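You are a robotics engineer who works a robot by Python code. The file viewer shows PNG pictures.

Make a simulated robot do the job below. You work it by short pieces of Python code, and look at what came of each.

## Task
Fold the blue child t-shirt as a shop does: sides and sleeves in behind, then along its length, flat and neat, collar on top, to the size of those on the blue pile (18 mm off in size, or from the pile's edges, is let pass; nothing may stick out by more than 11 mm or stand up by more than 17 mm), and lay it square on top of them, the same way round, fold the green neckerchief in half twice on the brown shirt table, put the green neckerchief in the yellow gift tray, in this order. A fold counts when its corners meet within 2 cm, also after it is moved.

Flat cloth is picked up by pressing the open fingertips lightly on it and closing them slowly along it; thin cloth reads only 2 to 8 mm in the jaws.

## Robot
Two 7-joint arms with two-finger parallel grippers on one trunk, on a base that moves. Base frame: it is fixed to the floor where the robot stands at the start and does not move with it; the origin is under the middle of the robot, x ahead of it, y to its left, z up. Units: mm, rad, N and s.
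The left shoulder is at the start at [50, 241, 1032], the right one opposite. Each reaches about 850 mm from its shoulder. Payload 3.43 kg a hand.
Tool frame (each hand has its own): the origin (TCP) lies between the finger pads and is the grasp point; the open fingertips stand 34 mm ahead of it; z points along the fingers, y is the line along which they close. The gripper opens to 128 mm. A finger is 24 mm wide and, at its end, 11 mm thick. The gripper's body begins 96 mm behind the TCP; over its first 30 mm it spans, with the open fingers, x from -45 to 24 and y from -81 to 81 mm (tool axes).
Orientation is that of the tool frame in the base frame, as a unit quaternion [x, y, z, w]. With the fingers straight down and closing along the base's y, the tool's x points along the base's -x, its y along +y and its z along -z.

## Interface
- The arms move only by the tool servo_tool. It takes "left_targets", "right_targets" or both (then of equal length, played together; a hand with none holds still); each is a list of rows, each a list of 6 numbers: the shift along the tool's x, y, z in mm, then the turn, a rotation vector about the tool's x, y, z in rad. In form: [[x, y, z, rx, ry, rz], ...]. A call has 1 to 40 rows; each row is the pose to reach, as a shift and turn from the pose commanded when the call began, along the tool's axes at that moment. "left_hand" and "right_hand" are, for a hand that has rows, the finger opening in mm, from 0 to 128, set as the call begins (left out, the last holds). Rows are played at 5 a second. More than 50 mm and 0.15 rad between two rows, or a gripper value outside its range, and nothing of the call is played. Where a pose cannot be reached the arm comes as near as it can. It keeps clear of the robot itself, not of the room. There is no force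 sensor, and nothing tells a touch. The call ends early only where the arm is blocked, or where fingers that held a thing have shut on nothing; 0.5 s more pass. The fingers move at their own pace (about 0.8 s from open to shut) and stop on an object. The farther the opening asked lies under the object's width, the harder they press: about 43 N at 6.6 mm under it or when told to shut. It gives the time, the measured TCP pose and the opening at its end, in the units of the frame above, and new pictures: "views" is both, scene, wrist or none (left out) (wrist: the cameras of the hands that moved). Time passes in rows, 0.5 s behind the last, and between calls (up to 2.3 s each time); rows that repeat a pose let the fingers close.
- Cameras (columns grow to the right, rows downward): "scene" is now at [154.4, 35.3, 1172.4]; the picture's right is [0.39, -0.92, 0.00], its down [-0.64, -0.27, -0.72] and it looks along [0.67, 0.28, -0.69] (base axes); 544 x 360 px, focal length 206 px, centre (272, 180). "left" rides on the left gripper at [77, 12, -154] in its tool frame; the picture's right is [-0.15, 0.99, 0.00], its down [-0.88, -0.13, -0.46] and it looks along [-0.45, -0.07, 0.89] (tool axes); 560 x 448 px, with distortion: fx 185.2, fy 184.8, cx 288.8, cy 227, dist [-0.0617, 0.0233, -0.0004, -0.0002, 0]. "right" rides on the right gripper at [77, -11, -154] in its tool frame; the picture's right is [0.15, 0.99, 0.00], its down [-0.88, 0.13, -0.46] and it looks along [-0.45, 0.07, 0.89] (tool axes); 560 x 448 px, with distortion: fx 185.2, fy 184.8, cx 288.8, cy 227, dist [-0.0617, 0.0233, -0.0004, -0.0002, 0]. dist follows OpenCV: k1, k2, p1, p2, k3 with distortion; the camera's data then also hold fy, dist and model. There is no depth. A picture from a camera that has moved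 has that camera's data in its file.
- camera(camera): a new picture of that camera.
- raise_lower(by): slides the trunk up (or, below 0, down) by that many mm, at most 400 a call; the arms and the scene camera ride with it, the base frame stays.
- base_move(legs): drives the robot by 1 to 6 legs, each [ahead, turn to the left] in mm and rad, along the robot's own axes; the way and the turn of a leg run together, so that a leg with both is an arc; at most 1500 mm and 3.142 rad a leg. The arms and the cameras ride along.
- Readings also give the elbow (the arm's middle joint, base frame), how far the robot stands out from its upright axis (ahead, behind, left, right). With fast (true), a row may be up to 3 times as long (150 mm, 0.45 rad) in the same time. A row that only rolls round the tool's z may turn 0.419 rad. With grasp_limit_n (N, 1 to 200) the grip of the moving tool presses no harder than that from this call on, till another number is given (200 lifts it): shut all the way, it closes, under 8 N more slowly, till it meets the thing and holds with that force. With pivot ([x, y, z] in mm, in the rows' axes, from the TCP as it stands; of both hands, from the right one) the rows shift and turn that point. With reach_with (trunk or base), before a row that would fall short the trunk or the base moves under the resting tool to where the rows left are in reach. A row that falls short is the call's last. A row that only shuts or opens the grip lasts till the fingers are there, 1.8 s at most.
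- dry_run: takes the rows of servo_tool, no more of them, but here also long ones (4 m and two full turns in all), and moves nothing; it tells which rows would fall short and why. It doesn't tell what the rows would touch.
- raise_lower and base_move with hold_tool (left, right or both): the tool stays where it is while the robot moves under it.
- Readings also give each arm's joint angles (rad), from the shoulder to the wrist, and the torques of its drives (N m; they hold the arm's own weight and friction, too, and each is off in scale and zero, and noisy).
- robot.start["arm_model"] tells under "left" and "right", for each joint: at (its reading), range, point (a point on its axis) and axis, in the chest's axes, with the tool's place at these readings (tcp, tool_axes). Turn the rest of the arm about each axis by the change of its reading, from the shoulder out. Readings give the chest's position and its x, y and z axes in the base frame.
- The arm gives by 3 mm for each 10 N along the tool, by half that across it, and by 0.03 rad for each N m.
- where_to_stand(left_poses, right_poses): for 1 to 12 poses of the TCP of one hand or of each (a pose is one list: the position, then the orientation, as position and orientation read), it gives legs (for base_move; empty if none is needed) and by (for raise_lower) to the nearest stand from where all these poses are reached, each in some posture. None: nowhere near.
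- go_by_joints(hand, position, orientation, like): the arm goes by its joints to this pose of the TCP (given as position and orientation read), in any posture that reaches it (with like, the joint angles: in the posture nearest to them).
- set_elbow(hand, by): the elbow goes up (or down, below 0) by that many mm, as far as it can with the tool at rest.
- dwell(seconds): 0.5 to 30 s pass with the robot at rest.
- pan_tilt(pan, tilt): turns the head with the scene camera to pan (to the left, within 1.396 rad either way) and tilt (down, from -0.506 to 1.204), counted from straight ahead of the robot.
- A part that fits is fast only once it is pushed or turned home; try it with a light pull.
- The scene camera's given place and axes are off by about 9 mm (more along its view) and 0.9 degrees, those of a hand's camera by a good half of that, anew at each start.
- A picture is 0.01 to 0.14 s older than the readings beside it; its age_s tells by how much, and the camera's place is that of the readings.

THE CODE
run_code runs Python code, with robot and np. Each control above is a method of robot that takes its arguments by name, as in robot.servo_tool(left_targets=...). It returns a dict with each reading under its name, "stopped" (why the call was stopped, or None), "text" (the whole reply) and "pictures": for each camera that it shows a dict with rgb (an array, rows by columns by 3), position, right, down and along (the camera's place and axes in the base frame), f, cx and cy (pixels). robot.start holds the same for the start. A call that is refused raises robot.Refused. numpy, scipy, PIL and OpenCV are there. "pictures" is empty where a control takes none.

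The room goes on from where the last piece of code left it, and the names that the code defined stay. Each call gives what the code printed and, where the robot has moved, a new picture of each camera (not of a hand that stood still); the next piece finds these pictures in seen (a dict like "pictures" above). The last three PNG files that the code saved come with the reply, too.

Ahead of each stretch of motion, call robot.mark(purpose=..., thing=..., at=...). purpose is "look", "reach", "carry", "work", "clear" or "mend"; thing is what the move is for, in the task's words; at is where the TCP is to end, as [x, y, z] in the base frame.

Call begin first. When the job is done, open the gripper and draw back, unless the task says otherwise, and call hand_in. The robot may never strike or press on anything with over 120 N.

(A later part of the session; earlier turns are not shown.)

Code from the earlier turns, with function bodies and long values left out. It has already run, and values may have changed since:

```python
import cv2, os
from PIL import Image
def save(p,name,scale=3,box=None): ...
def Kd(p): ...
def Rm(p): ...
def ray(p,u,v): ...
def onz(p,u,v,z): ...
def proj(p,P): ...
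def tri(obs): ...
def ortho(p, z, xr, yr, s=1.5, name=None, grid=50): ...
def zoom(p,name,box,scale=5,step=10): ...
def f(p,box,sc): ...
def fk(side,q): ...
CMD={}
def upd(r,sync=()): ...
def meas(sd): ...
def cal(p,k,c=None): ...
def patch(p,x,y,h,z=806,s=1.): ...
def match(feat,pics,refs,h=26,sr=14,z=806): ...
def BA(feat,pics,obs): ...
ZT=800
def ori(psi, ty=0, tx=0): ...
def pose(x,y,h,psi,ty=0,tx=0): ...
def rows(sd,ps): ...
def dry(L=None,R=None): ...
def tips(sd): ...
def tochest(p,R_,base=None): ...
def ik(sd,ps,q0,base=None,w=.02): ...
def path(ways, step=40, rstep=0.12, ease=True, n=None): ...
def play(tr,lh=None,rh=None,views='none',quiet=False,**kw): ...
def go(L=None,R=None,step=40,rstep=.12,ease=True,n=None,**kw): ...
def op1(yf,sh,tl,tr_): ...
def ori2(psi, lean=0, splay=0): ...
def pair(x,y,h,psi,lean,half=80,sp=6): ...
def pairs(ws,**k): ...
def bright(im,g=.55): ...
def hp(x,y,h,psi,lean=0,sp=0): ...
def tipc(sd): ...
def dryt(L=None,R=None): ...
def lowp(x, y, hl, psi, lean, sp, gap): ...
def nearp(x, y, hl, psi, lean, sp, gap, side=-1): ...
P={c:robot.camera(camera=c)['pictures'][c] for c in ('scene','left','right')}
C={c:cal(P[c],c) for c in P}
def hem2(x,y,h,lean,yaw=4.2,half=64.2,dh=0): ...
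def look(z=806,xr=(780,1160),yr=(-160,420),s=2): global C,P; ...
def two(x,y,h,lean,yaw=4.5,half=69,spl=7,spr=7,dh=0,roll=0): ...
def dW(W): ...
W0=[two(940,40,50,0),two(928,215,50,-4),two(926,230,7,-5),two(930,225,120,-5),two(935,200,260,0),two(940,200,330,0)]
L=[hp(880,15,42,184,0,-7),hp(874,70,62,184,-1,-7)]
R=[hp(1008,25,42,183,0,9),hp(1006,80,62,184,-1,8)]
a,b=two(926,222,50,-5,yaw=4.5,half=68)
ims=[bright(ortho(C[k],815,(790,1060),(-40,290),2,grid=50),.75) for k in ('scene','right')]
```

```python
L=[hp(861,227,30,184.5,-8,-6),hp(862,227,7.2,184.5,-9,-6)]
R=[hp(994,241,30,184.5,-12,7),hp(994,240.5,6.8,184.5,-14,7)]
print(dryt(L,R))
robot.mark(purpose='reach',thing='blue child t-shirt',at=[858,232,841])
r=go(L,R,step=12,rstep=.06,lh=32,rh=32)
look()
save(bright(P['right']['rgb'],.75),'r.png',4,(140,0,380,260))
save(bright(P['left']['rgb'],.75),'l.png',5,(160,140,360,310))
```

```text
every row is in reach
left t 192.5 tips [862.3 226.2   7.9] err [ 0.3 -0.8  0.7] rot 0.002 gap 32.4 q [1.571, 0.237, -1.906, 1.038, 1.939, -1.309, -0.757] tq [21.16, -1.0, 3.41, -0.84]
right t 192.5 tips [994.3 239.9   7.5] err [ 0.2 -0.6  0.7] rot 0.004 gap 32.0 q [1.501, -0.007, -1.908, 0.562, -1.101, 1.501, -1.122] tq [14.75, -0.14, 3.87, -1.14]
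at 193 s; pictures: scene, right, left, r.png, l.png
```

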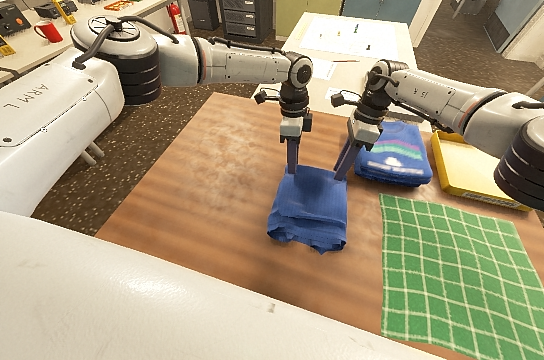

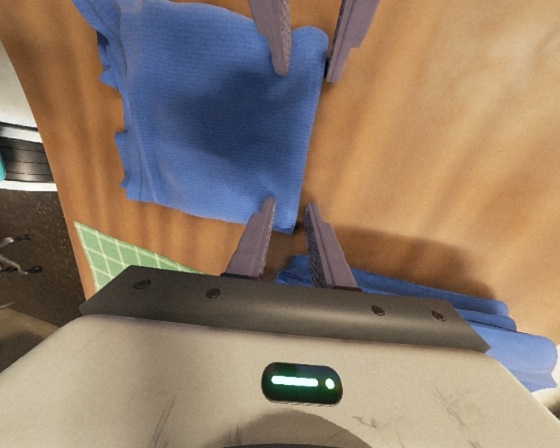

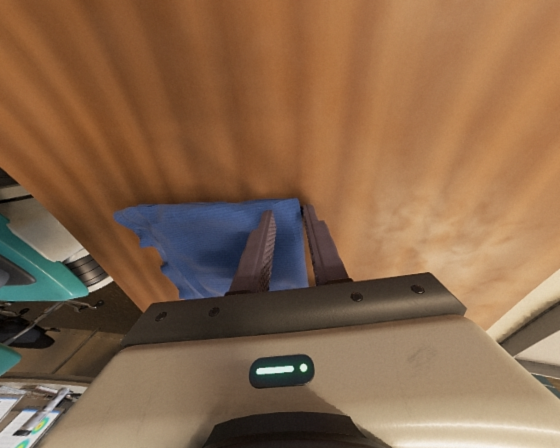

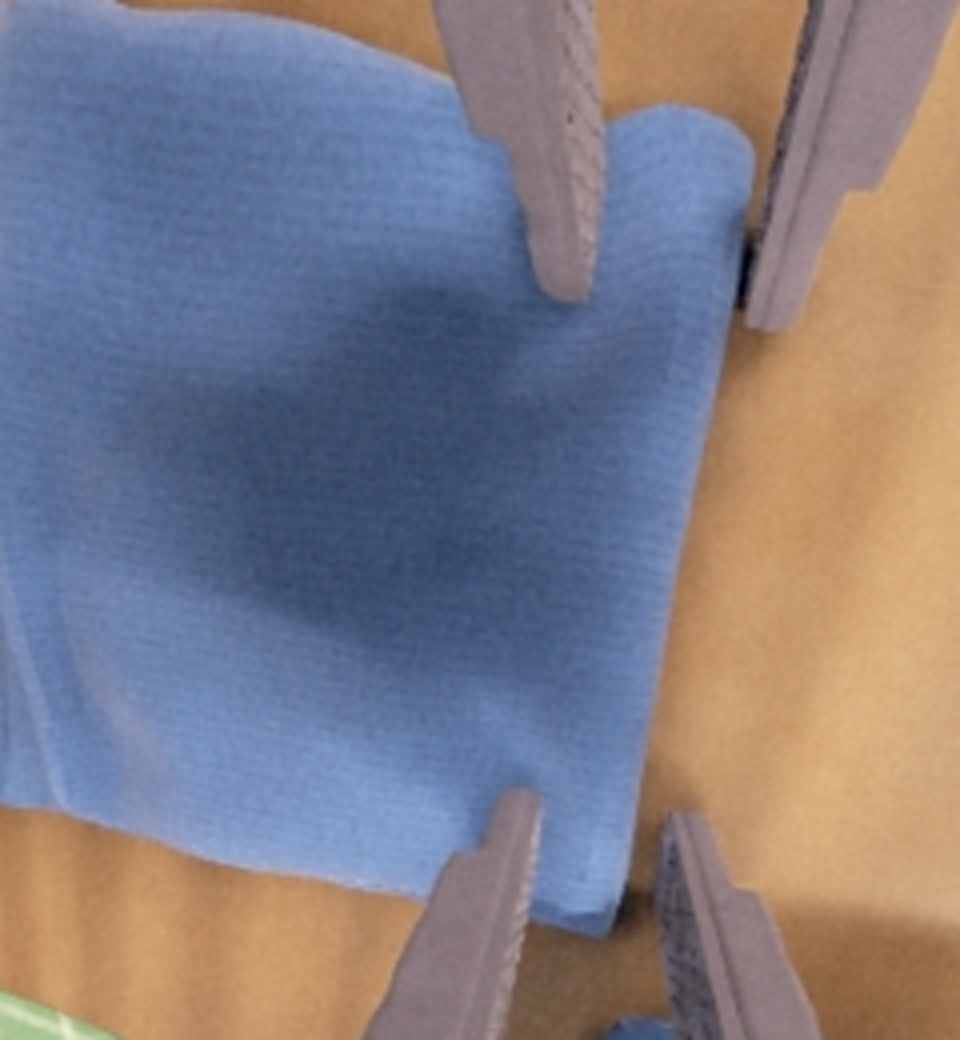

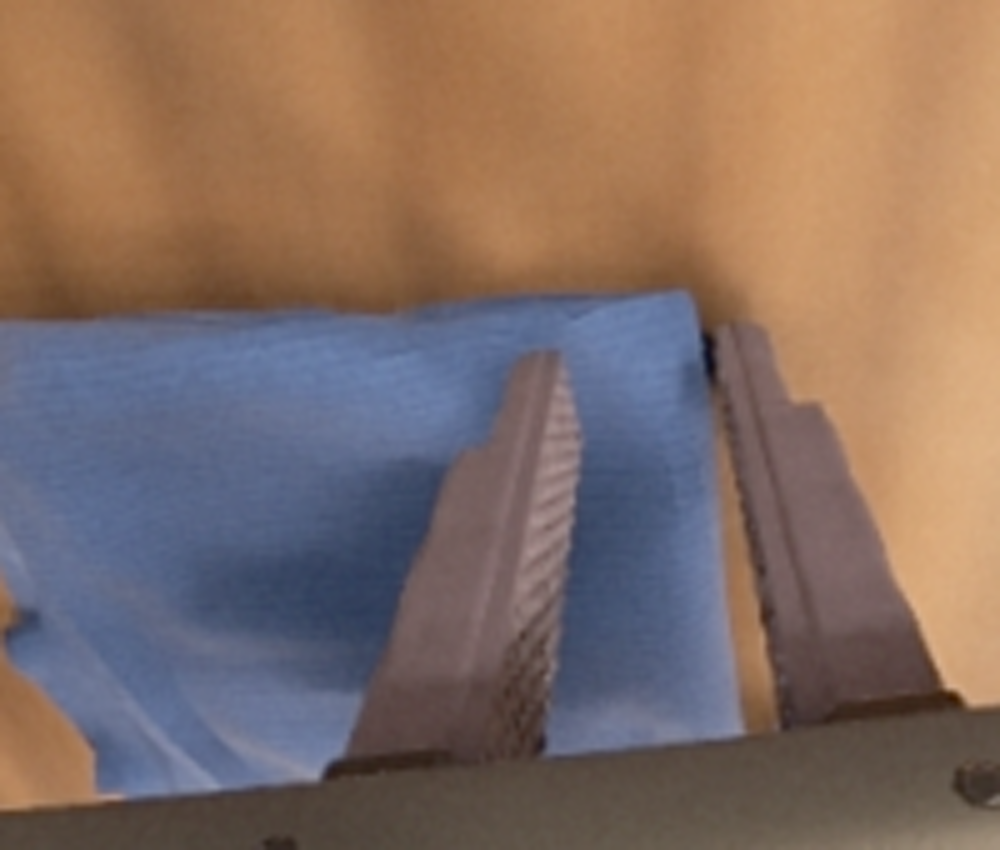

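```python
robot.mark(purpose='work',thing='blue child t-shirt',at=[858,232,841])
r=play({'left':[CMD['left']],'right':[CMD['right']]},lh=0,rh=0,grasp_limit_n=7.5)
look()
save(bright(P['right']['rgb'],.75),'r.png',4,(140,0,380,260))
save(bright(P['left']['rgb'],.75),'l.png',5,(160,140,360,310))
ims=[bright(ortho(C[k],815,(790,1060),(-40,290),2,grid=50),.75) for k in ('scene','right')]
Image.fromarray(np.hstack(ims)).save('o3.png')
```

```text
left t 195.2 tips [862.6 225.7   9. ] err [ 0.6 -1.1  1.8] rot 0.006 gap 12.5 q [1.567, 0.234, -1.899, 1.026, 1.943, -1.321, -0.766] tq [19.85, -0.82, 2.97, -1.26]
right t 195.2 tips [994.7 239.8   8.8] err [ 0.8 -0.7  2. ] rot 0.003 gap 9.8 q [1.503, -0.002, -1.906, 0.569, -1.1, 1.501, -1.121] tq [13.45, -0.34, 3.44, -1.55]
at 195 s; pictures: scene, right, left, r.png, l.png, o3.png
```

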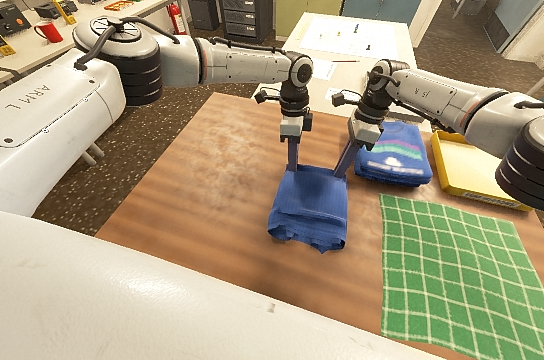

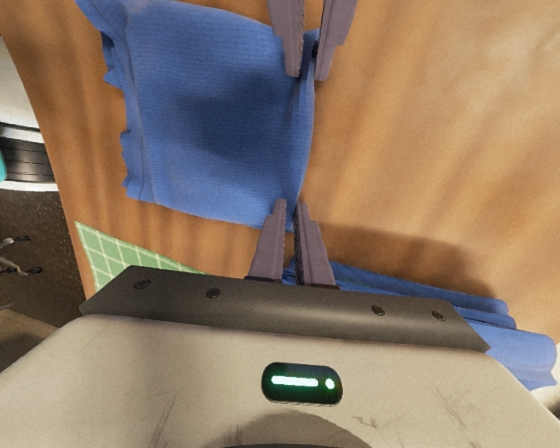

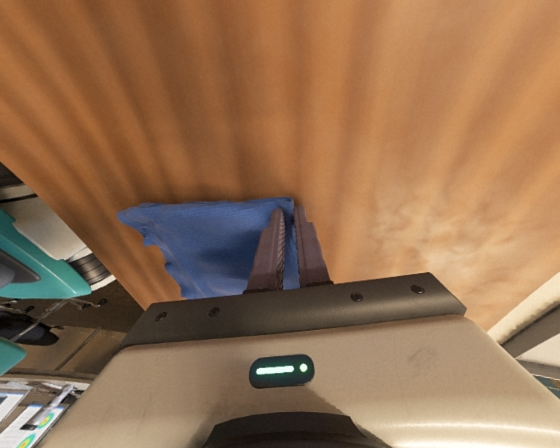

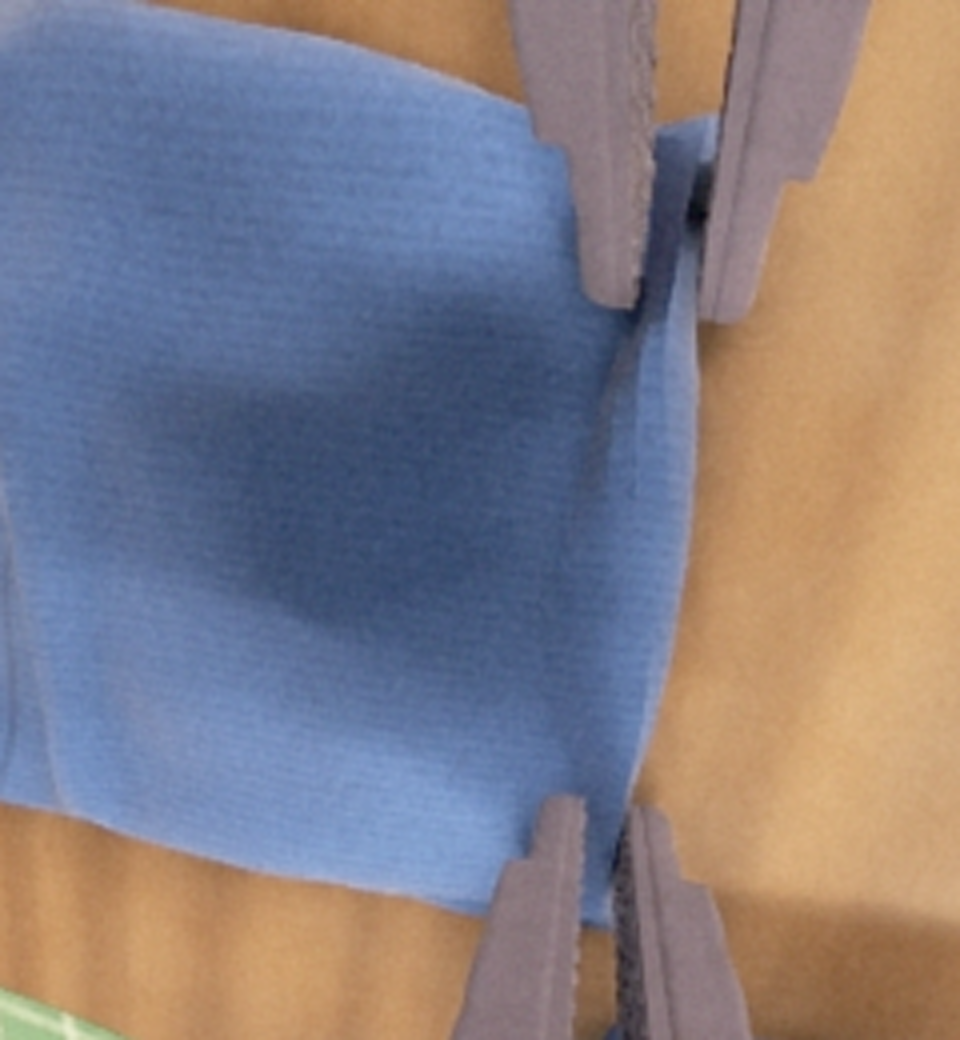

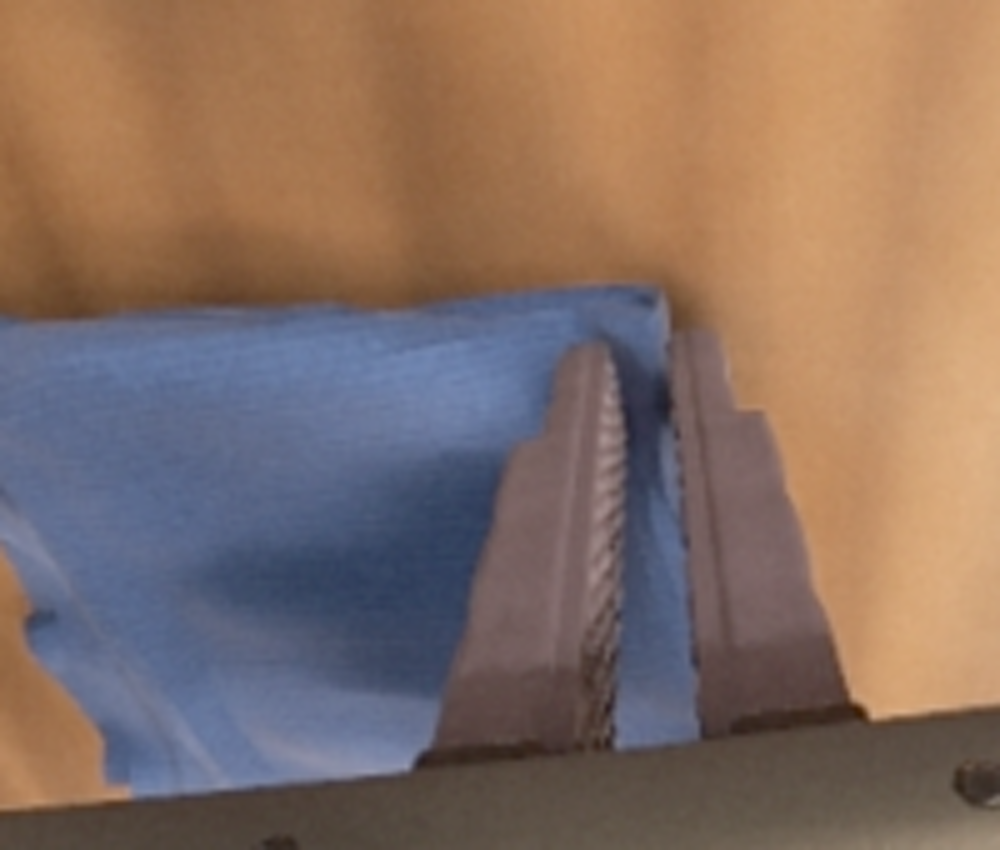

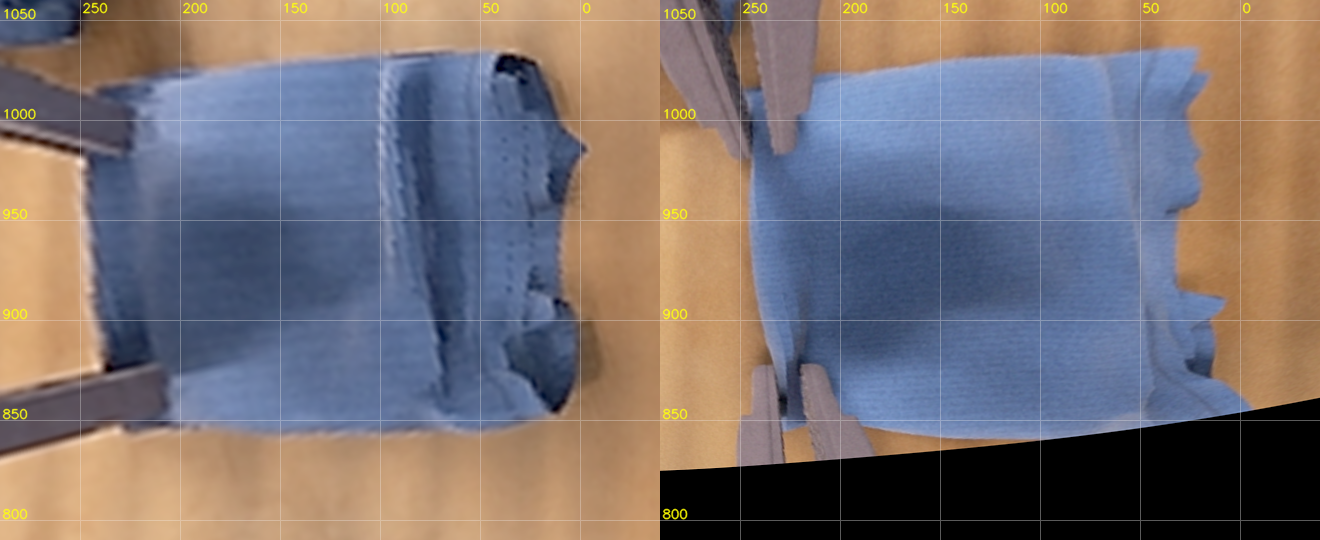

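```python
robot.mark(purpose='carry',thing='blue child t-shirt',at=[862,222,915])
L=[hp(862,226,25,184.5,-10,-6),hp(862,222,85,184.5,-12,-6)]
R=[hp(994,239.5,25,184.5,-14,7),hp(994.5,235,85,184.5,-13,7)]
r=go(L,R,step=18,grasp_limit_n=15)
look()
save(bright(P['right']['rgb'],.75),'r.png',4,(140,0,380,260))
save(bright(P['left']['rgb'],.75),'l.png',5,(160,140,360,310))
save(bright(P['scene']['rgb'],.75),'s.png',6,(240,110,400,270))
```

```text
left t 196.9 tips [862.7 221.5  85.1] err [ 0.7 -0.4  0.1] rot 0.004 gap 6.2 q [1.679, 0.239, -1.847, 1.019, 2.023, -1.485, -0.761] tq [21.96, -0.2, 3.72, -1.02]
right t 196.9 tips [995.1 234.4  84.5] err [ 0.5 -0.5 -0.5] rot 0.006 gap 6.2 q [1.655, 0.087, -1.866, 0.771, -1.082, 1.564, -1.002] tq [14.84, 0.97, 5.85, -1.92]
at 198 s; pictures: scene, right, left, r.png, l.png, s.png
```

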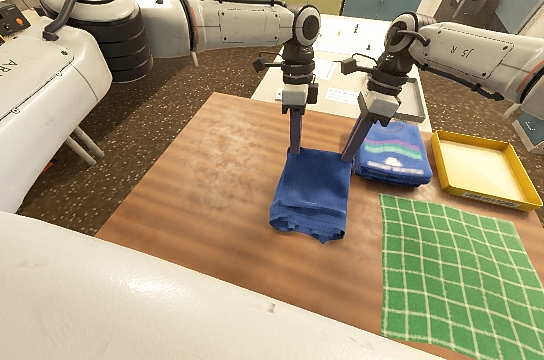

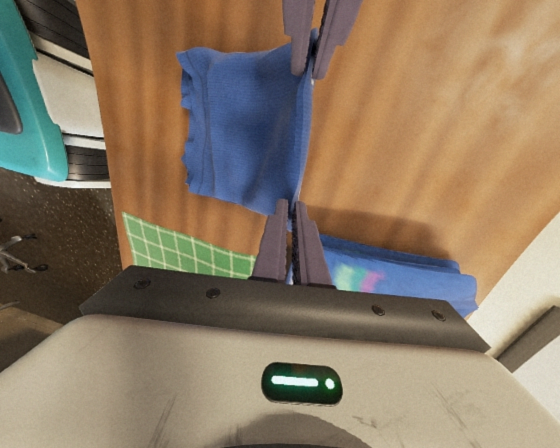

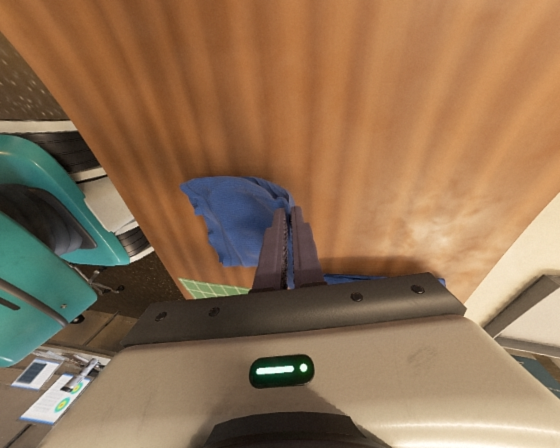

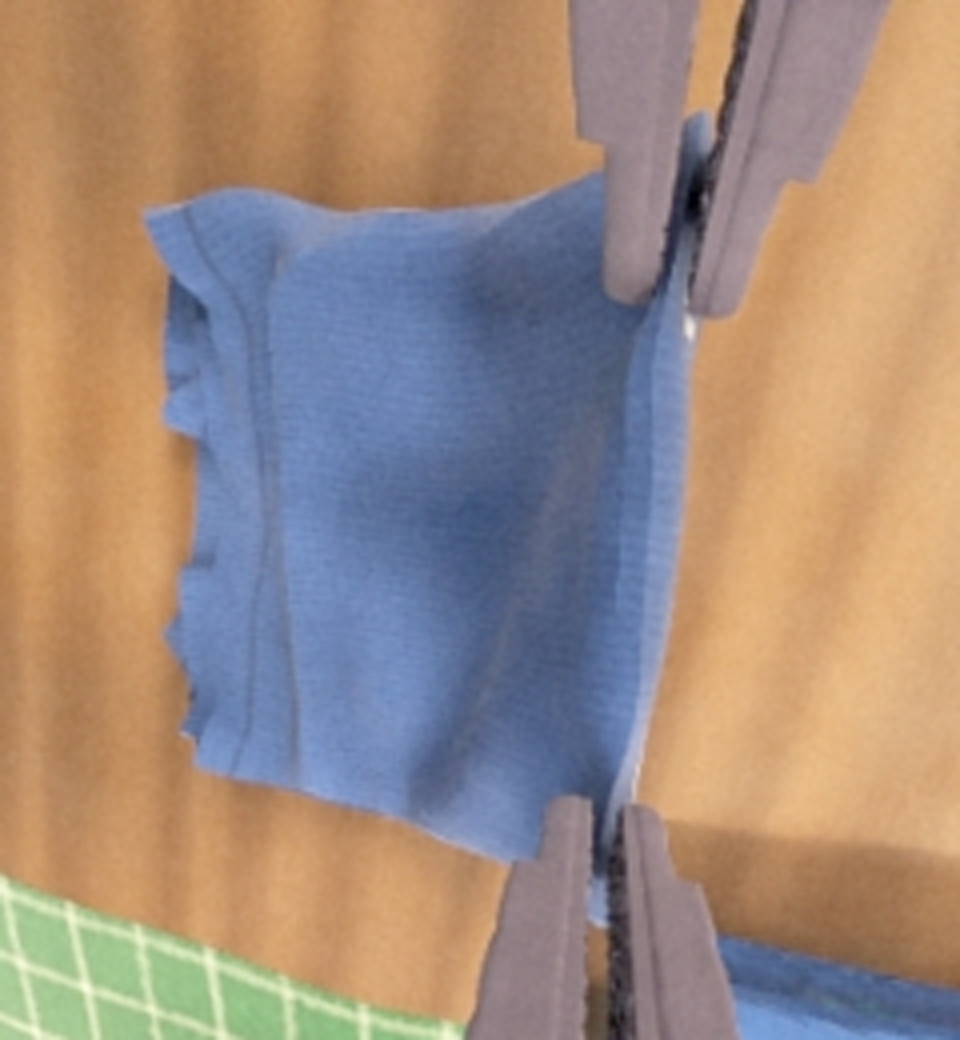

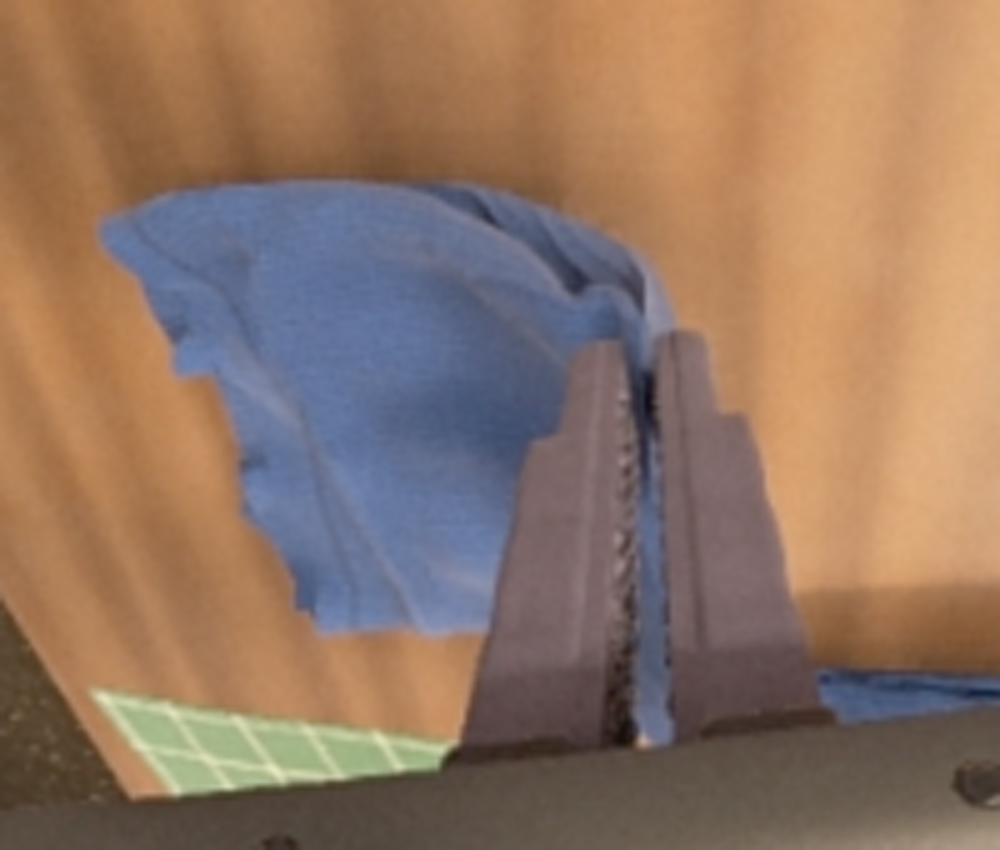

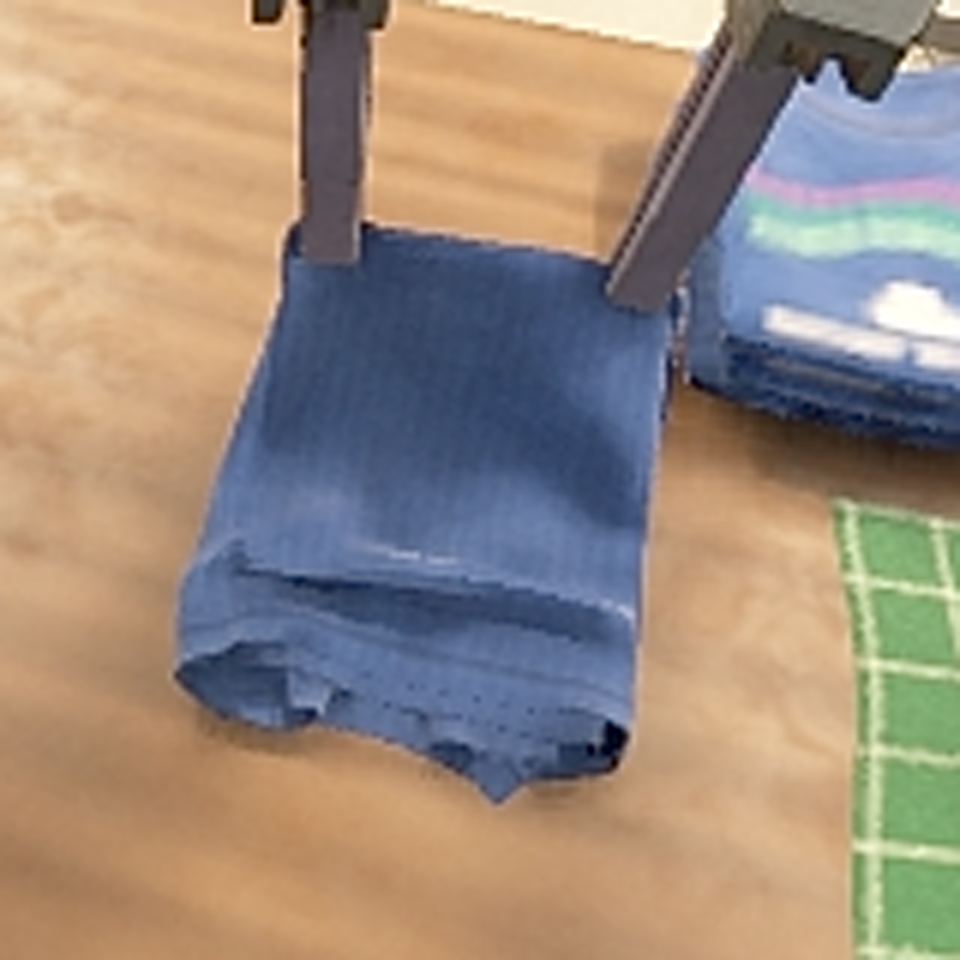

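```python
def tw(x,y,h,lean,yaw=4.5,dh=0,**k): return two(x,y,h,lean,yaw=yaw,half=66.8,spl=6,spr=7,dh=dh,**k)
WA=[tw(931,212,190,-10,5.3),tw(942,210,285,0,5)]
for top in ((497,322,75),(505,322,78),(510,320,82)):
    y,h,ln=top
    WB=[tw(1020,260,335,22),tw(1100,385,335,55),tw(1113,y,h,ln),tw(1113,y,250,ln),tw(1118,440,232,ln-3),tw(1122,385,208,70),tw(1126,335,160,68),tw(1129,305,105,66),tw(1130,290,72,64),tw(1132,268,64,62)]
    print(top,dW(WA+WB)[:500])
```

```text
(497, 322, 75) left hand would fall short: row 5, 6 (row 5: the arm would meet the robot's body; short by 12.0 mm and 0.035 rad; another posture of the arm reaches the last pose; with reach_with the robot looks for a place from which the rows are in reach)
(505, 322, 78) left hand would fall short: row 5, 6 (row 5: the arm would meet the robot's body; short by 17.0 mm and 0.052 rad; another posture of the arm reaches the last pose; with reach_with the robot looks for a place from which the rows are in reach)
(510, 320, 82) left hand would fall short: row 5, 6 (row 5: the arm would meet the robot's body; short by 30.0 mm and 0.105 rad; another posture of the arm reaches the last pose; with reach_with the robot looks for a place from which the rows are in reach)
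at 201 s; pictures: scene
```

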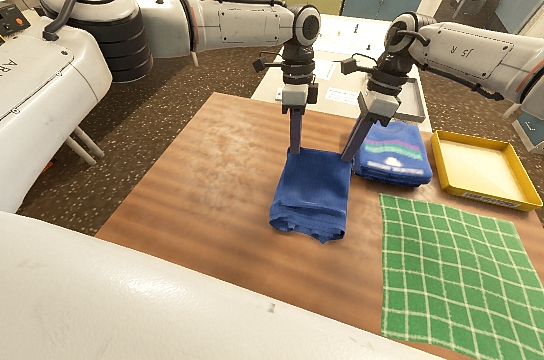

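```python
def tw(x,y,h,lean,yaw=4.5,dh=0,dl=0,dr=0,half=66.8):
    a=np.radians(yaw);d=np.array([np.cos(a),np.sin(a)])*half
    return hp(x-d[0],y-d[1],h+dh,180+yaw+dl,lean,-6),hp(x+d[0],y+d[1],h-dh,180+yaw+dr,lean,7)
for (y,h,ln,dl) in ((503,322,72,-7),(510,322,72,-10)):
    WB=[tw(1020,260,335,22),tw(1100,385,335,52,dl=dl/2),tw(1113,y,h,ln,dl=dl),tw(1113,y,250,ln,dl=dl),tw(1118,440,232,ln-2,dl=dl*.6),tw(1122,385,208,68,dl=dl*.3),tw(1126,335,160,66),tw(1129,305,105,65),tw(1130,290,72,64),tw(1132,268,64,62)]
    print(y,h,ln,dl,dW(WA+WB)[:400])
```

```text
503 322 72 -7 every row is in reach
510 322 72 -10 every row is in reach
at 203 s; pictures: scene
```

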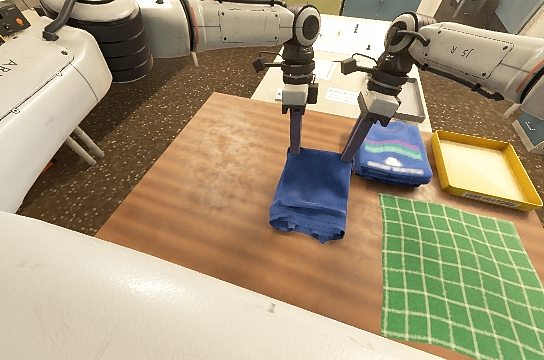

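```python
WA=[tw(931,212,190,-10,5.3),tw(942,212,275,-2,5),tw(965,228,312,8,4.5)]
robot.mark(purpose='carry',thing='blue child t-shirt',at=[1065,240,880])
r=go([a for a,b in WA],[b for a,b in WA],step=28)
look()
save(bright(P['right']['rgb'],.75),'r.png',4,(160,0,420,300))
save(bright(P['left']['rgb'],.75),'l.png',5,(200,140,400,310))
save(bright(P['scene']['rgb'],.7),'s.png',5,(250,0,450,210))
```

```text
left t 205.6 tips [898.6 222.9 312.1] err [0.1 0.3 0.1] rot 0.007 gap 6.2 q [2.107, 0.248, -1.712, 1.208, 1.998, -1.59, -0.538] tq [19.28, -0.21, 3.85, -2.48]
right t 205.6 tips [1032.1  233.6  312.3] err [0.6 0.5 0.3] rot 0.005 gap 5.9 q [2.115, 0.382, -1.752, 1.232, -1.107, 1.581, -0.812] tq [12.54, 0.6, 6.94, -2.51]
at 206 s; pictures: scene, right, left, r.png, l.png, s.png
```

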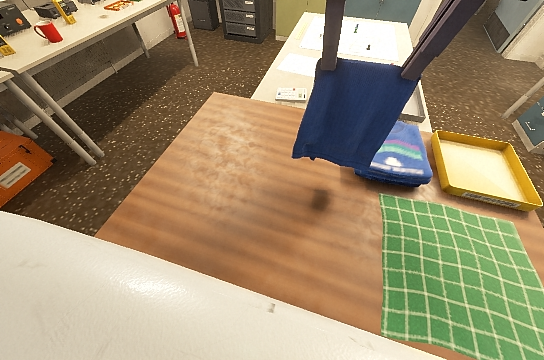

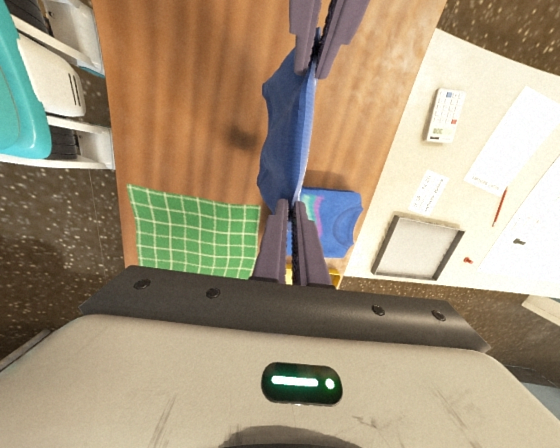

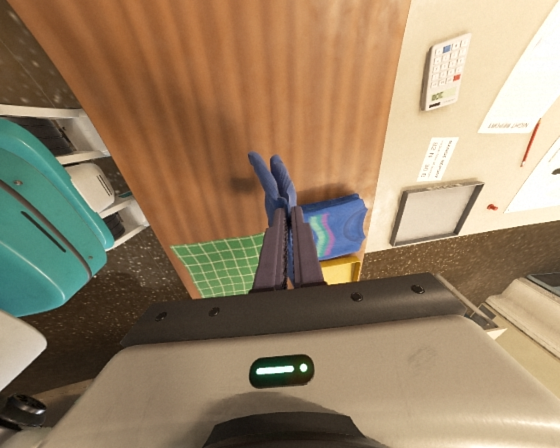

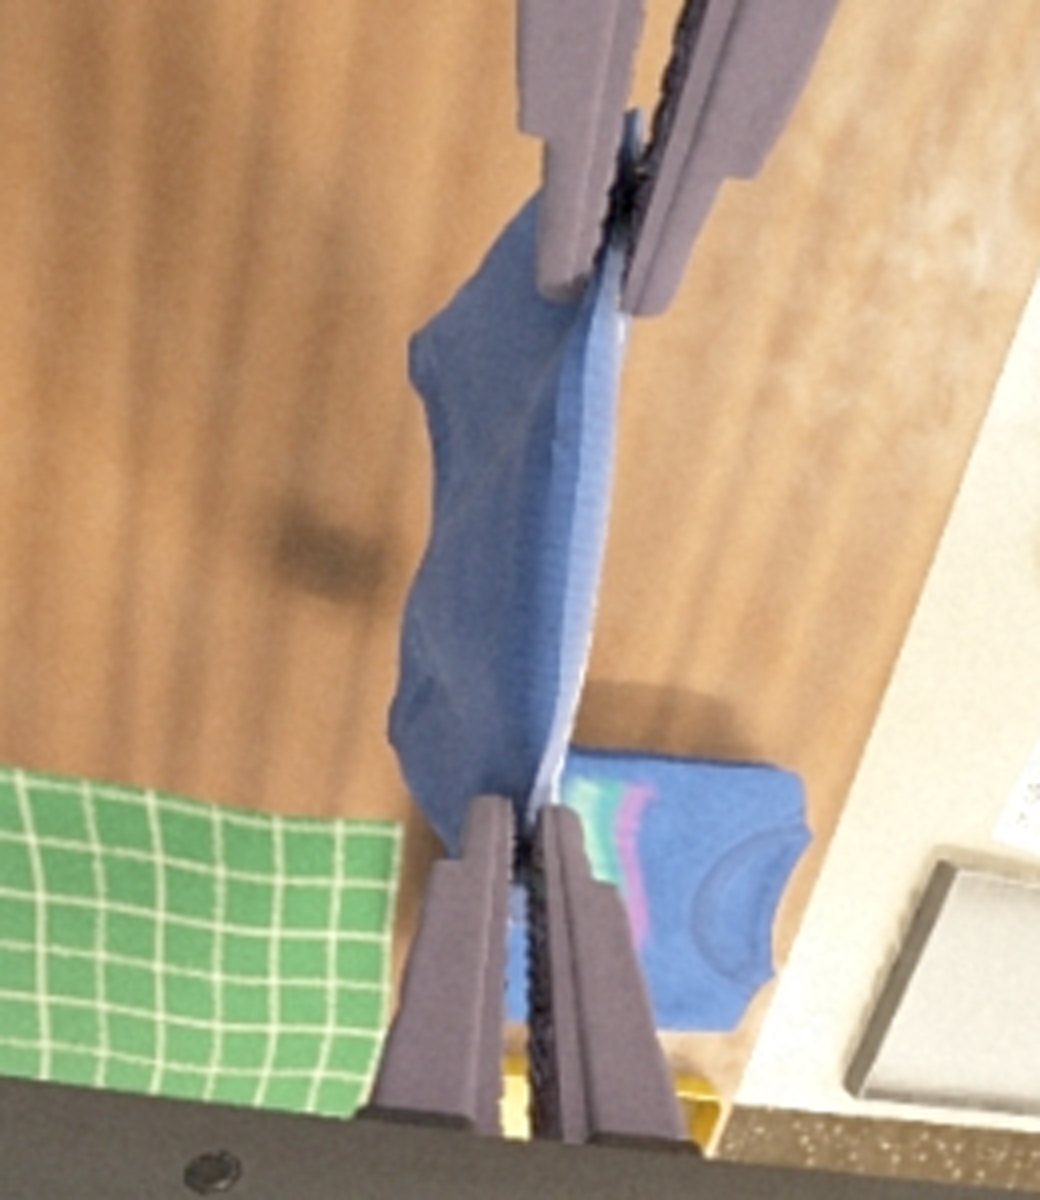

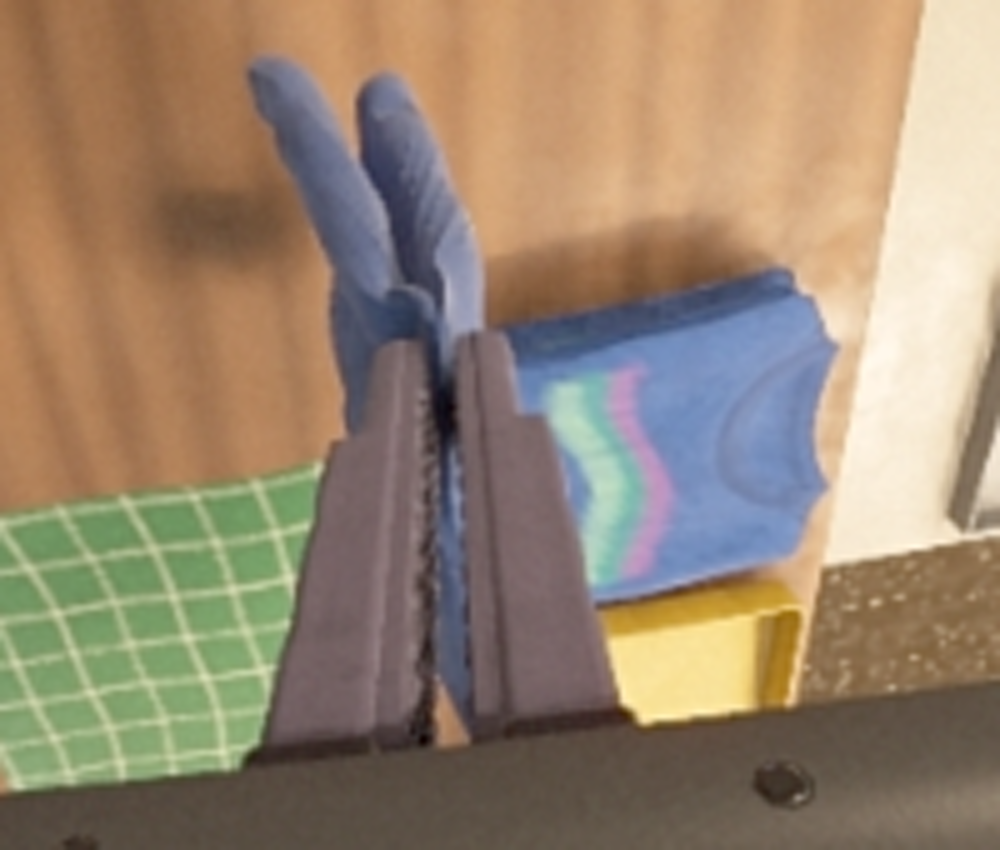

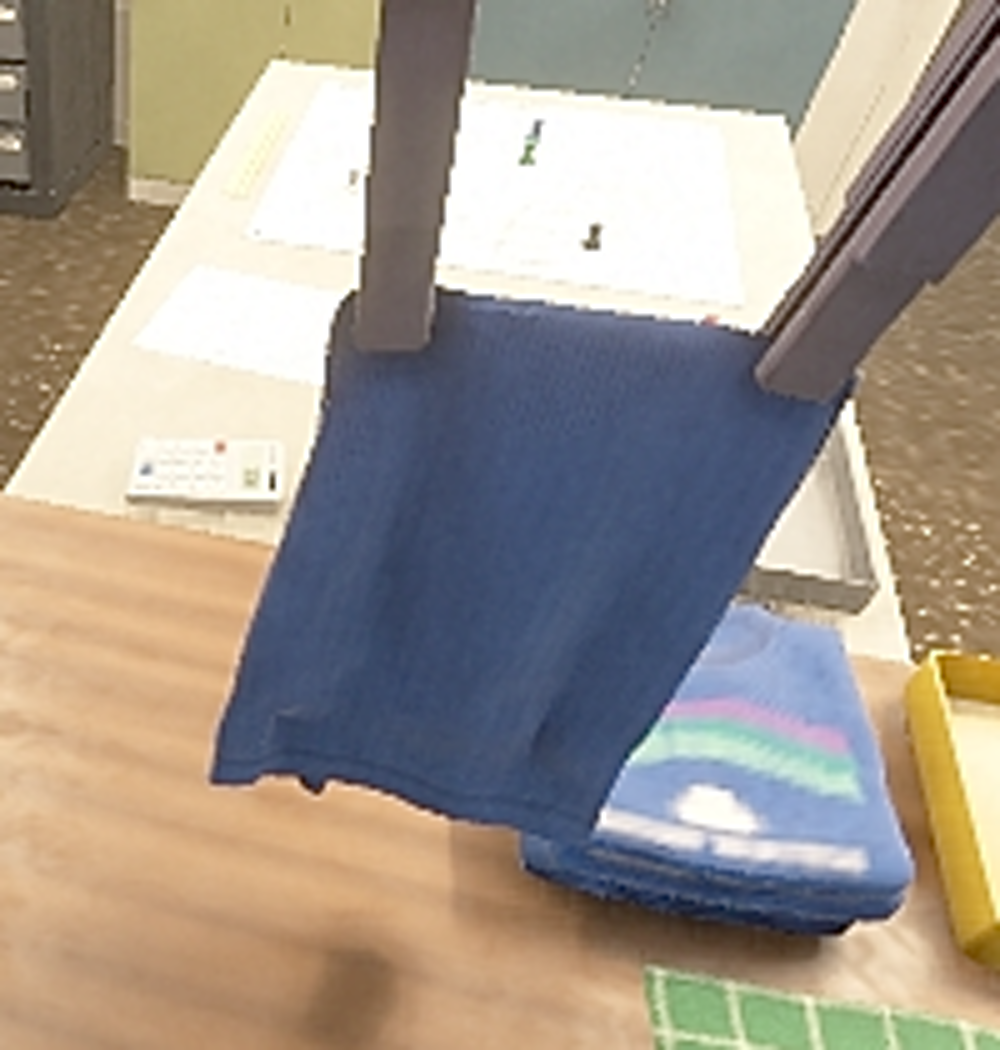

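```python
C0=C
look()
def vert(p,y0,x0,yaw,xr,hr,s=2.5,grid=50,tilt=0):
    H=int((hr[1]-hr[0])*s);W=int((xr[1]-xr[0])*s)
    X=xr[0]+(np.arange(W)+.5)/s;Hh=hr[1]-(np.arange(H)+.5)/s
    HH,XX=np.meshgrid(Hh,X,indexing='ij')
    G=np.stack([XX,y0+(XX-x0)*np.tan(np.radians(yaw))+tilt*(hr[1]-HH),ZT+HH],-1)
    uv=proj(p,G).astype(np.float32)
    im=np.ascontiguousarray(bright(cv2.remap(p['rgb'],uv[...,0],uv[...,1],cv2.INTER_CUBIC),.7))
    for x in range(int(np.ceil(xr[0]/grid))*grid,int(xr[1])+1,grid):
        c=int((x-xr[0])*s);cv2.line(im,(c,0),(c,H),(255,255,255),1);cv2.putText(im,str(x),(c+2,12),0,.42,(255,0,0),1)
    for h in range(int(np.ceil(hr[0]/grid))*grid,int(hr[1])+1,grid):
        r_=int((hr[1]-h)*s);cv2.line(im,(0,r_),(W,r_),(255,255,255),1);cv2.putText(im,str(h),(2,r_-2),0,.42,(255,0,0),1)
    return im
Image.fromarray(np.hstack([vert(c['scene'],228,965,4.5,(820,1090),(40,350)) for c in (C0,C)])).save('v.png')
ims=[bright(ortho(C[k],853,(990,1270),(230,530),2,grid=50),.8) for k in ('scene','right','left')]
Image.fromarray(np.hstack(ims)).save('o3.png')
save(bright(P['left']['rgb'],.75),'l.png',5,(200,140,400,310))
```

```text
at 206 s; pictures: v.png, o3.png, l.png
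```

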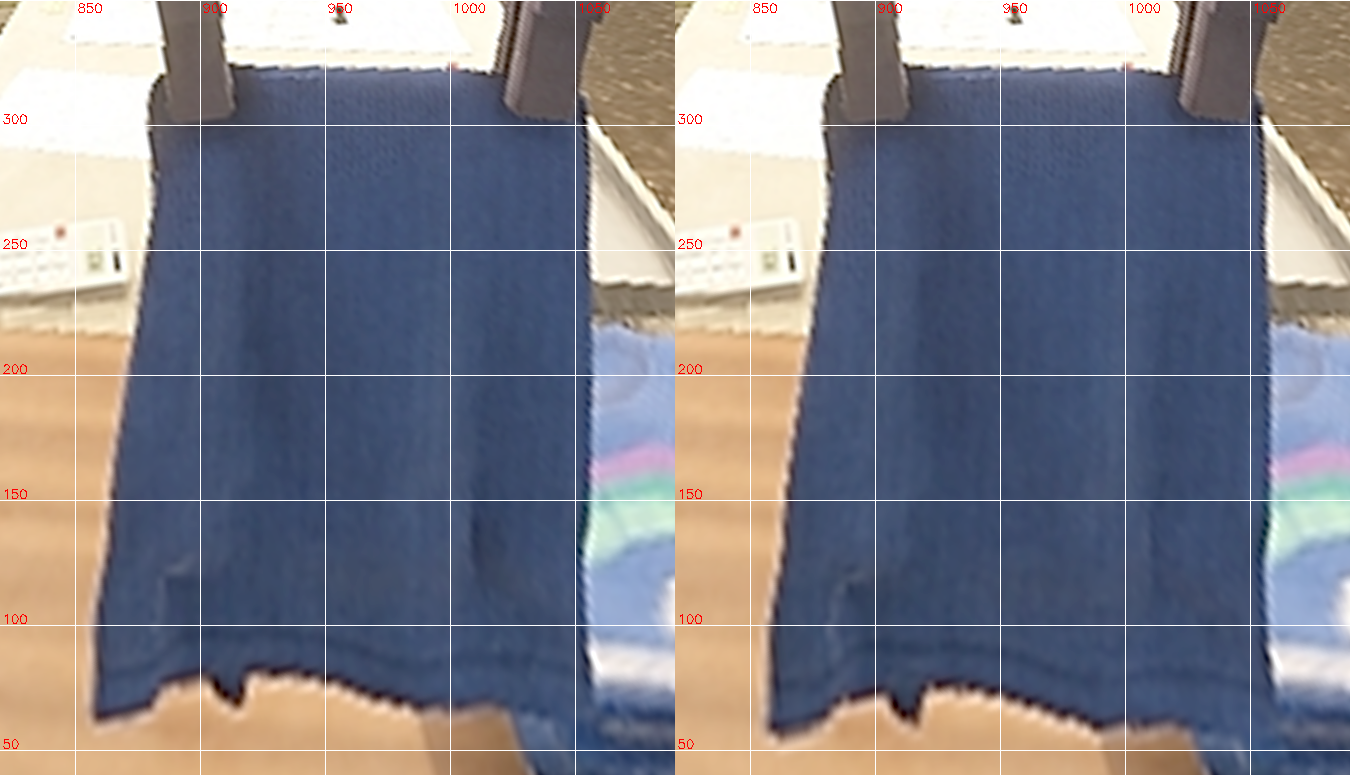

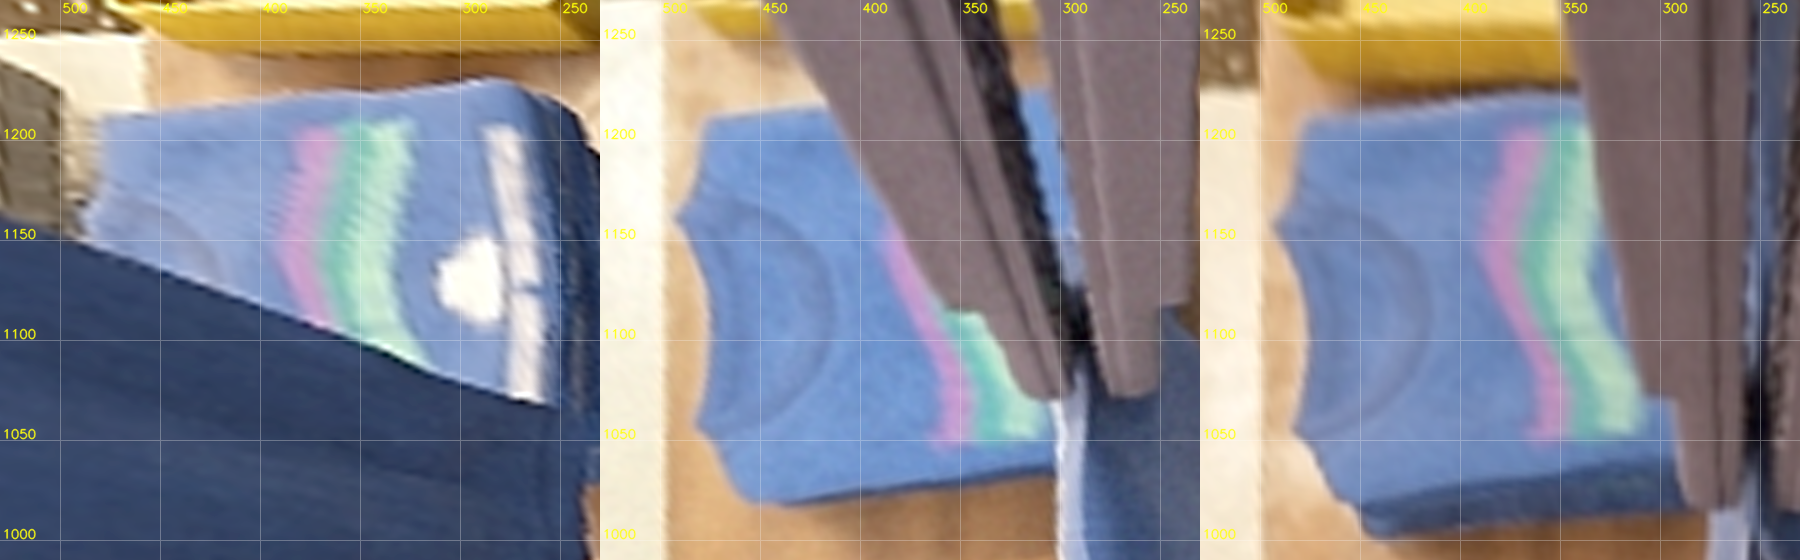

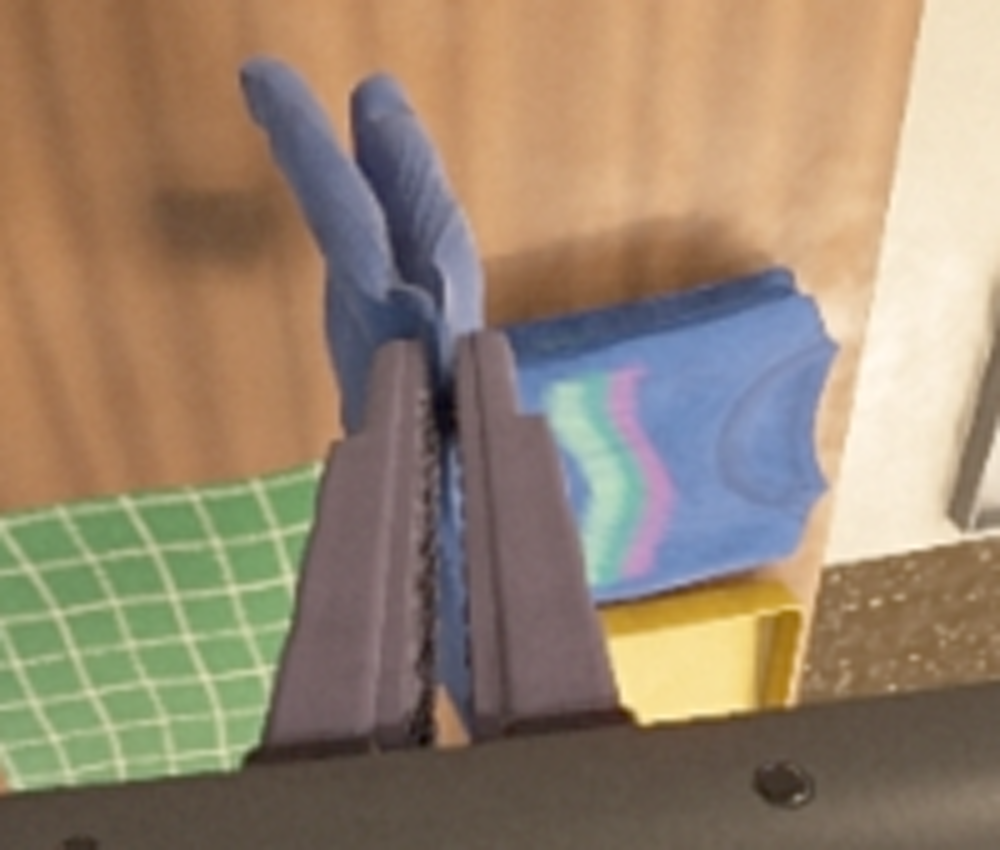

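```python
fs=f(C0['scene'],(250,0),5);fl=f(C0['left'],(200,140),5);fr=f(C0['right'],(160,0),4)
print('hemL',*tri([fs(214,782),fl(255,66),fr(411,343)]))
print('hemL',*tri([fs(214,782),fl(255,66)]))
print('hemR',*tri([fs(590,840),fr(390,738)]))
print('noseL',*tri([fs(345,295),fr(632,110)]))
# shoulder corner of collar half, on planes x=860..870
o,d=ray(*fl(380,78))
for x in(860,865,870,875): print(x,o+d*(x-o[0])/d[0])
o,d=ray(*fl(255,66))
for x in(860,865,870,875): print('hem',x,o+d*(x-o[0])/d[0])
print('pile tipL',*tri([fl(836,345),fr(812,836)]))
print('pile tipR',*tri([fl(826,490),fr(776,976),fs(745,606)]))
print('pile shR',*tri([fl(794,553),fr(738,1030),fs(840,632)]))
```

```text
hemL [864.86   179.1055 905.0552] [array([-0.2,  0.6]), array([-1.6,  1.6]), array([ 2.9, -0.7])]
hemL [863.6627 182.8538 902.8313] [array([-0.4,  0. ]), array([0.2, 0.5])]
hemR [1042.7256  195.1613  909.6078] [array([-0.5, -0.1]), array([-0.2,  0.5])]
noseL [ 882.1835  218.3391 1119.9166] [array([-0., -0.]), array([-0.,  0.])]
860 [860.     226.3821 967.1785]
865 [865.     228.2398 940.9082]
870 [870.     230.0974 914.6379]
875 [875.     231.9551 888.3676]
hem 860 [860.    183.411 918.739]
hem 865 [865.     181.7882 888.5453]
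hem 870 [870.     180.1655 858.3517]
hem 875 [875.     178.5427 828.158 ]
pile tipL [1057.7324  486.6387  844.8037] [array([-0., -0.]), array([0., 0.])]
pile tipR [1160.8291  495.2678  848.4634] [array([ 0.1, -0.4]), array([-0.1, -0.7]), array([ 1.1, -0.2])]
pile shR [1211.5486  480.3406  850.2379] [array([0.3, 0.2]), array([-0.5,  0.5]), array([-0.8,  0. ])]
at 206 s; pictures: none, as the robot has not moved
```

```python
for (y,h,ln,dl) in ((515,322,72,-10),(520,322,72,-13)):
    WB=[tw(1030,275,335,26,4),tw(1105,395,338,54,3,dl=dl/2),tw(1121,y,h,ln,2.5,dl=dl)]
    WC=[tw(1121,y,252,ln,2.5,dl=dl),tw(1123,450,238,ln-2,2.5,dl=dl*.6),tw(1126,390,208,68,2.5,dl=dl*.3),tw(1129,338,160,66,2.5),tw(1131,305,105,65,2.5),tw(1131,290,72,64,2.5),tw(1132,268,64,62,2.5)]
    print(y,h,ln,dl,dW(WB+WC)[:400])
```

```text
515 322 72 -10 every row is in reach
520 322 72 -13 every row is in reach
at 206 s; pictures: scene
```

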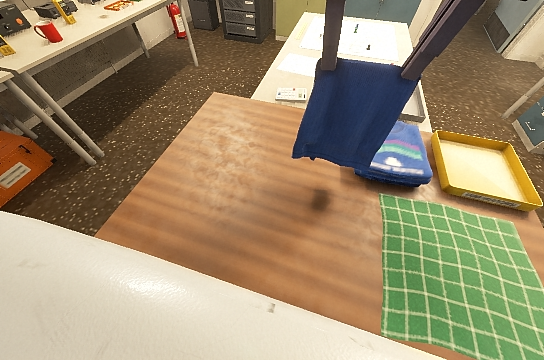

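```python
WB=[tw(1030,275,335,26,4),tw(1105,395,338,54,3,dl=-5),tw(1121,500,326,70,2.5,dl=-9.5),tw(1121,515,308,72,2.5,dl=-10)]
robot.mark(purpose='carry',thing='blue child t-shirt',at=[1066,238,880])
r=go([a for a,b in WB],[b for a,b in WB],step=26,rstep=.085,grasp_limit_n=18)
look()
save(bright(P['right']['rgb'],.75),'r.png',3,(0,0,420,300))
save(bright(P['left']['rgb'],.75),'l.png',3,(0,60,400,330))
save(bright(P['scene']['rgb'],.7),'s.png',6,(310,20,490,200))
```

```text
left t 209.9 tips [1055.1  511.6  306.3] err [ 0.9 -0.5 -1.6] rot 0.004 gap 6.2 q [1.758, -0.307, -2.072, 0.492, 1.056, -0.525, -0.349] tq [23.48, 0.16, 1.89, -3.46]
right t 209.9 tips [1187.1  517.8  307.4] err [-0.5 -0.1 -0.6] rot 0.006 gap 5.1 q [1.77, 0.665, -1.838, 1.183, -2.253, 0.387, -0.585] tq [14.91, -0.71, 8.21, -1.93]
at 211 s; pictures: scene, right, left, r.png, l.png, s.png
```

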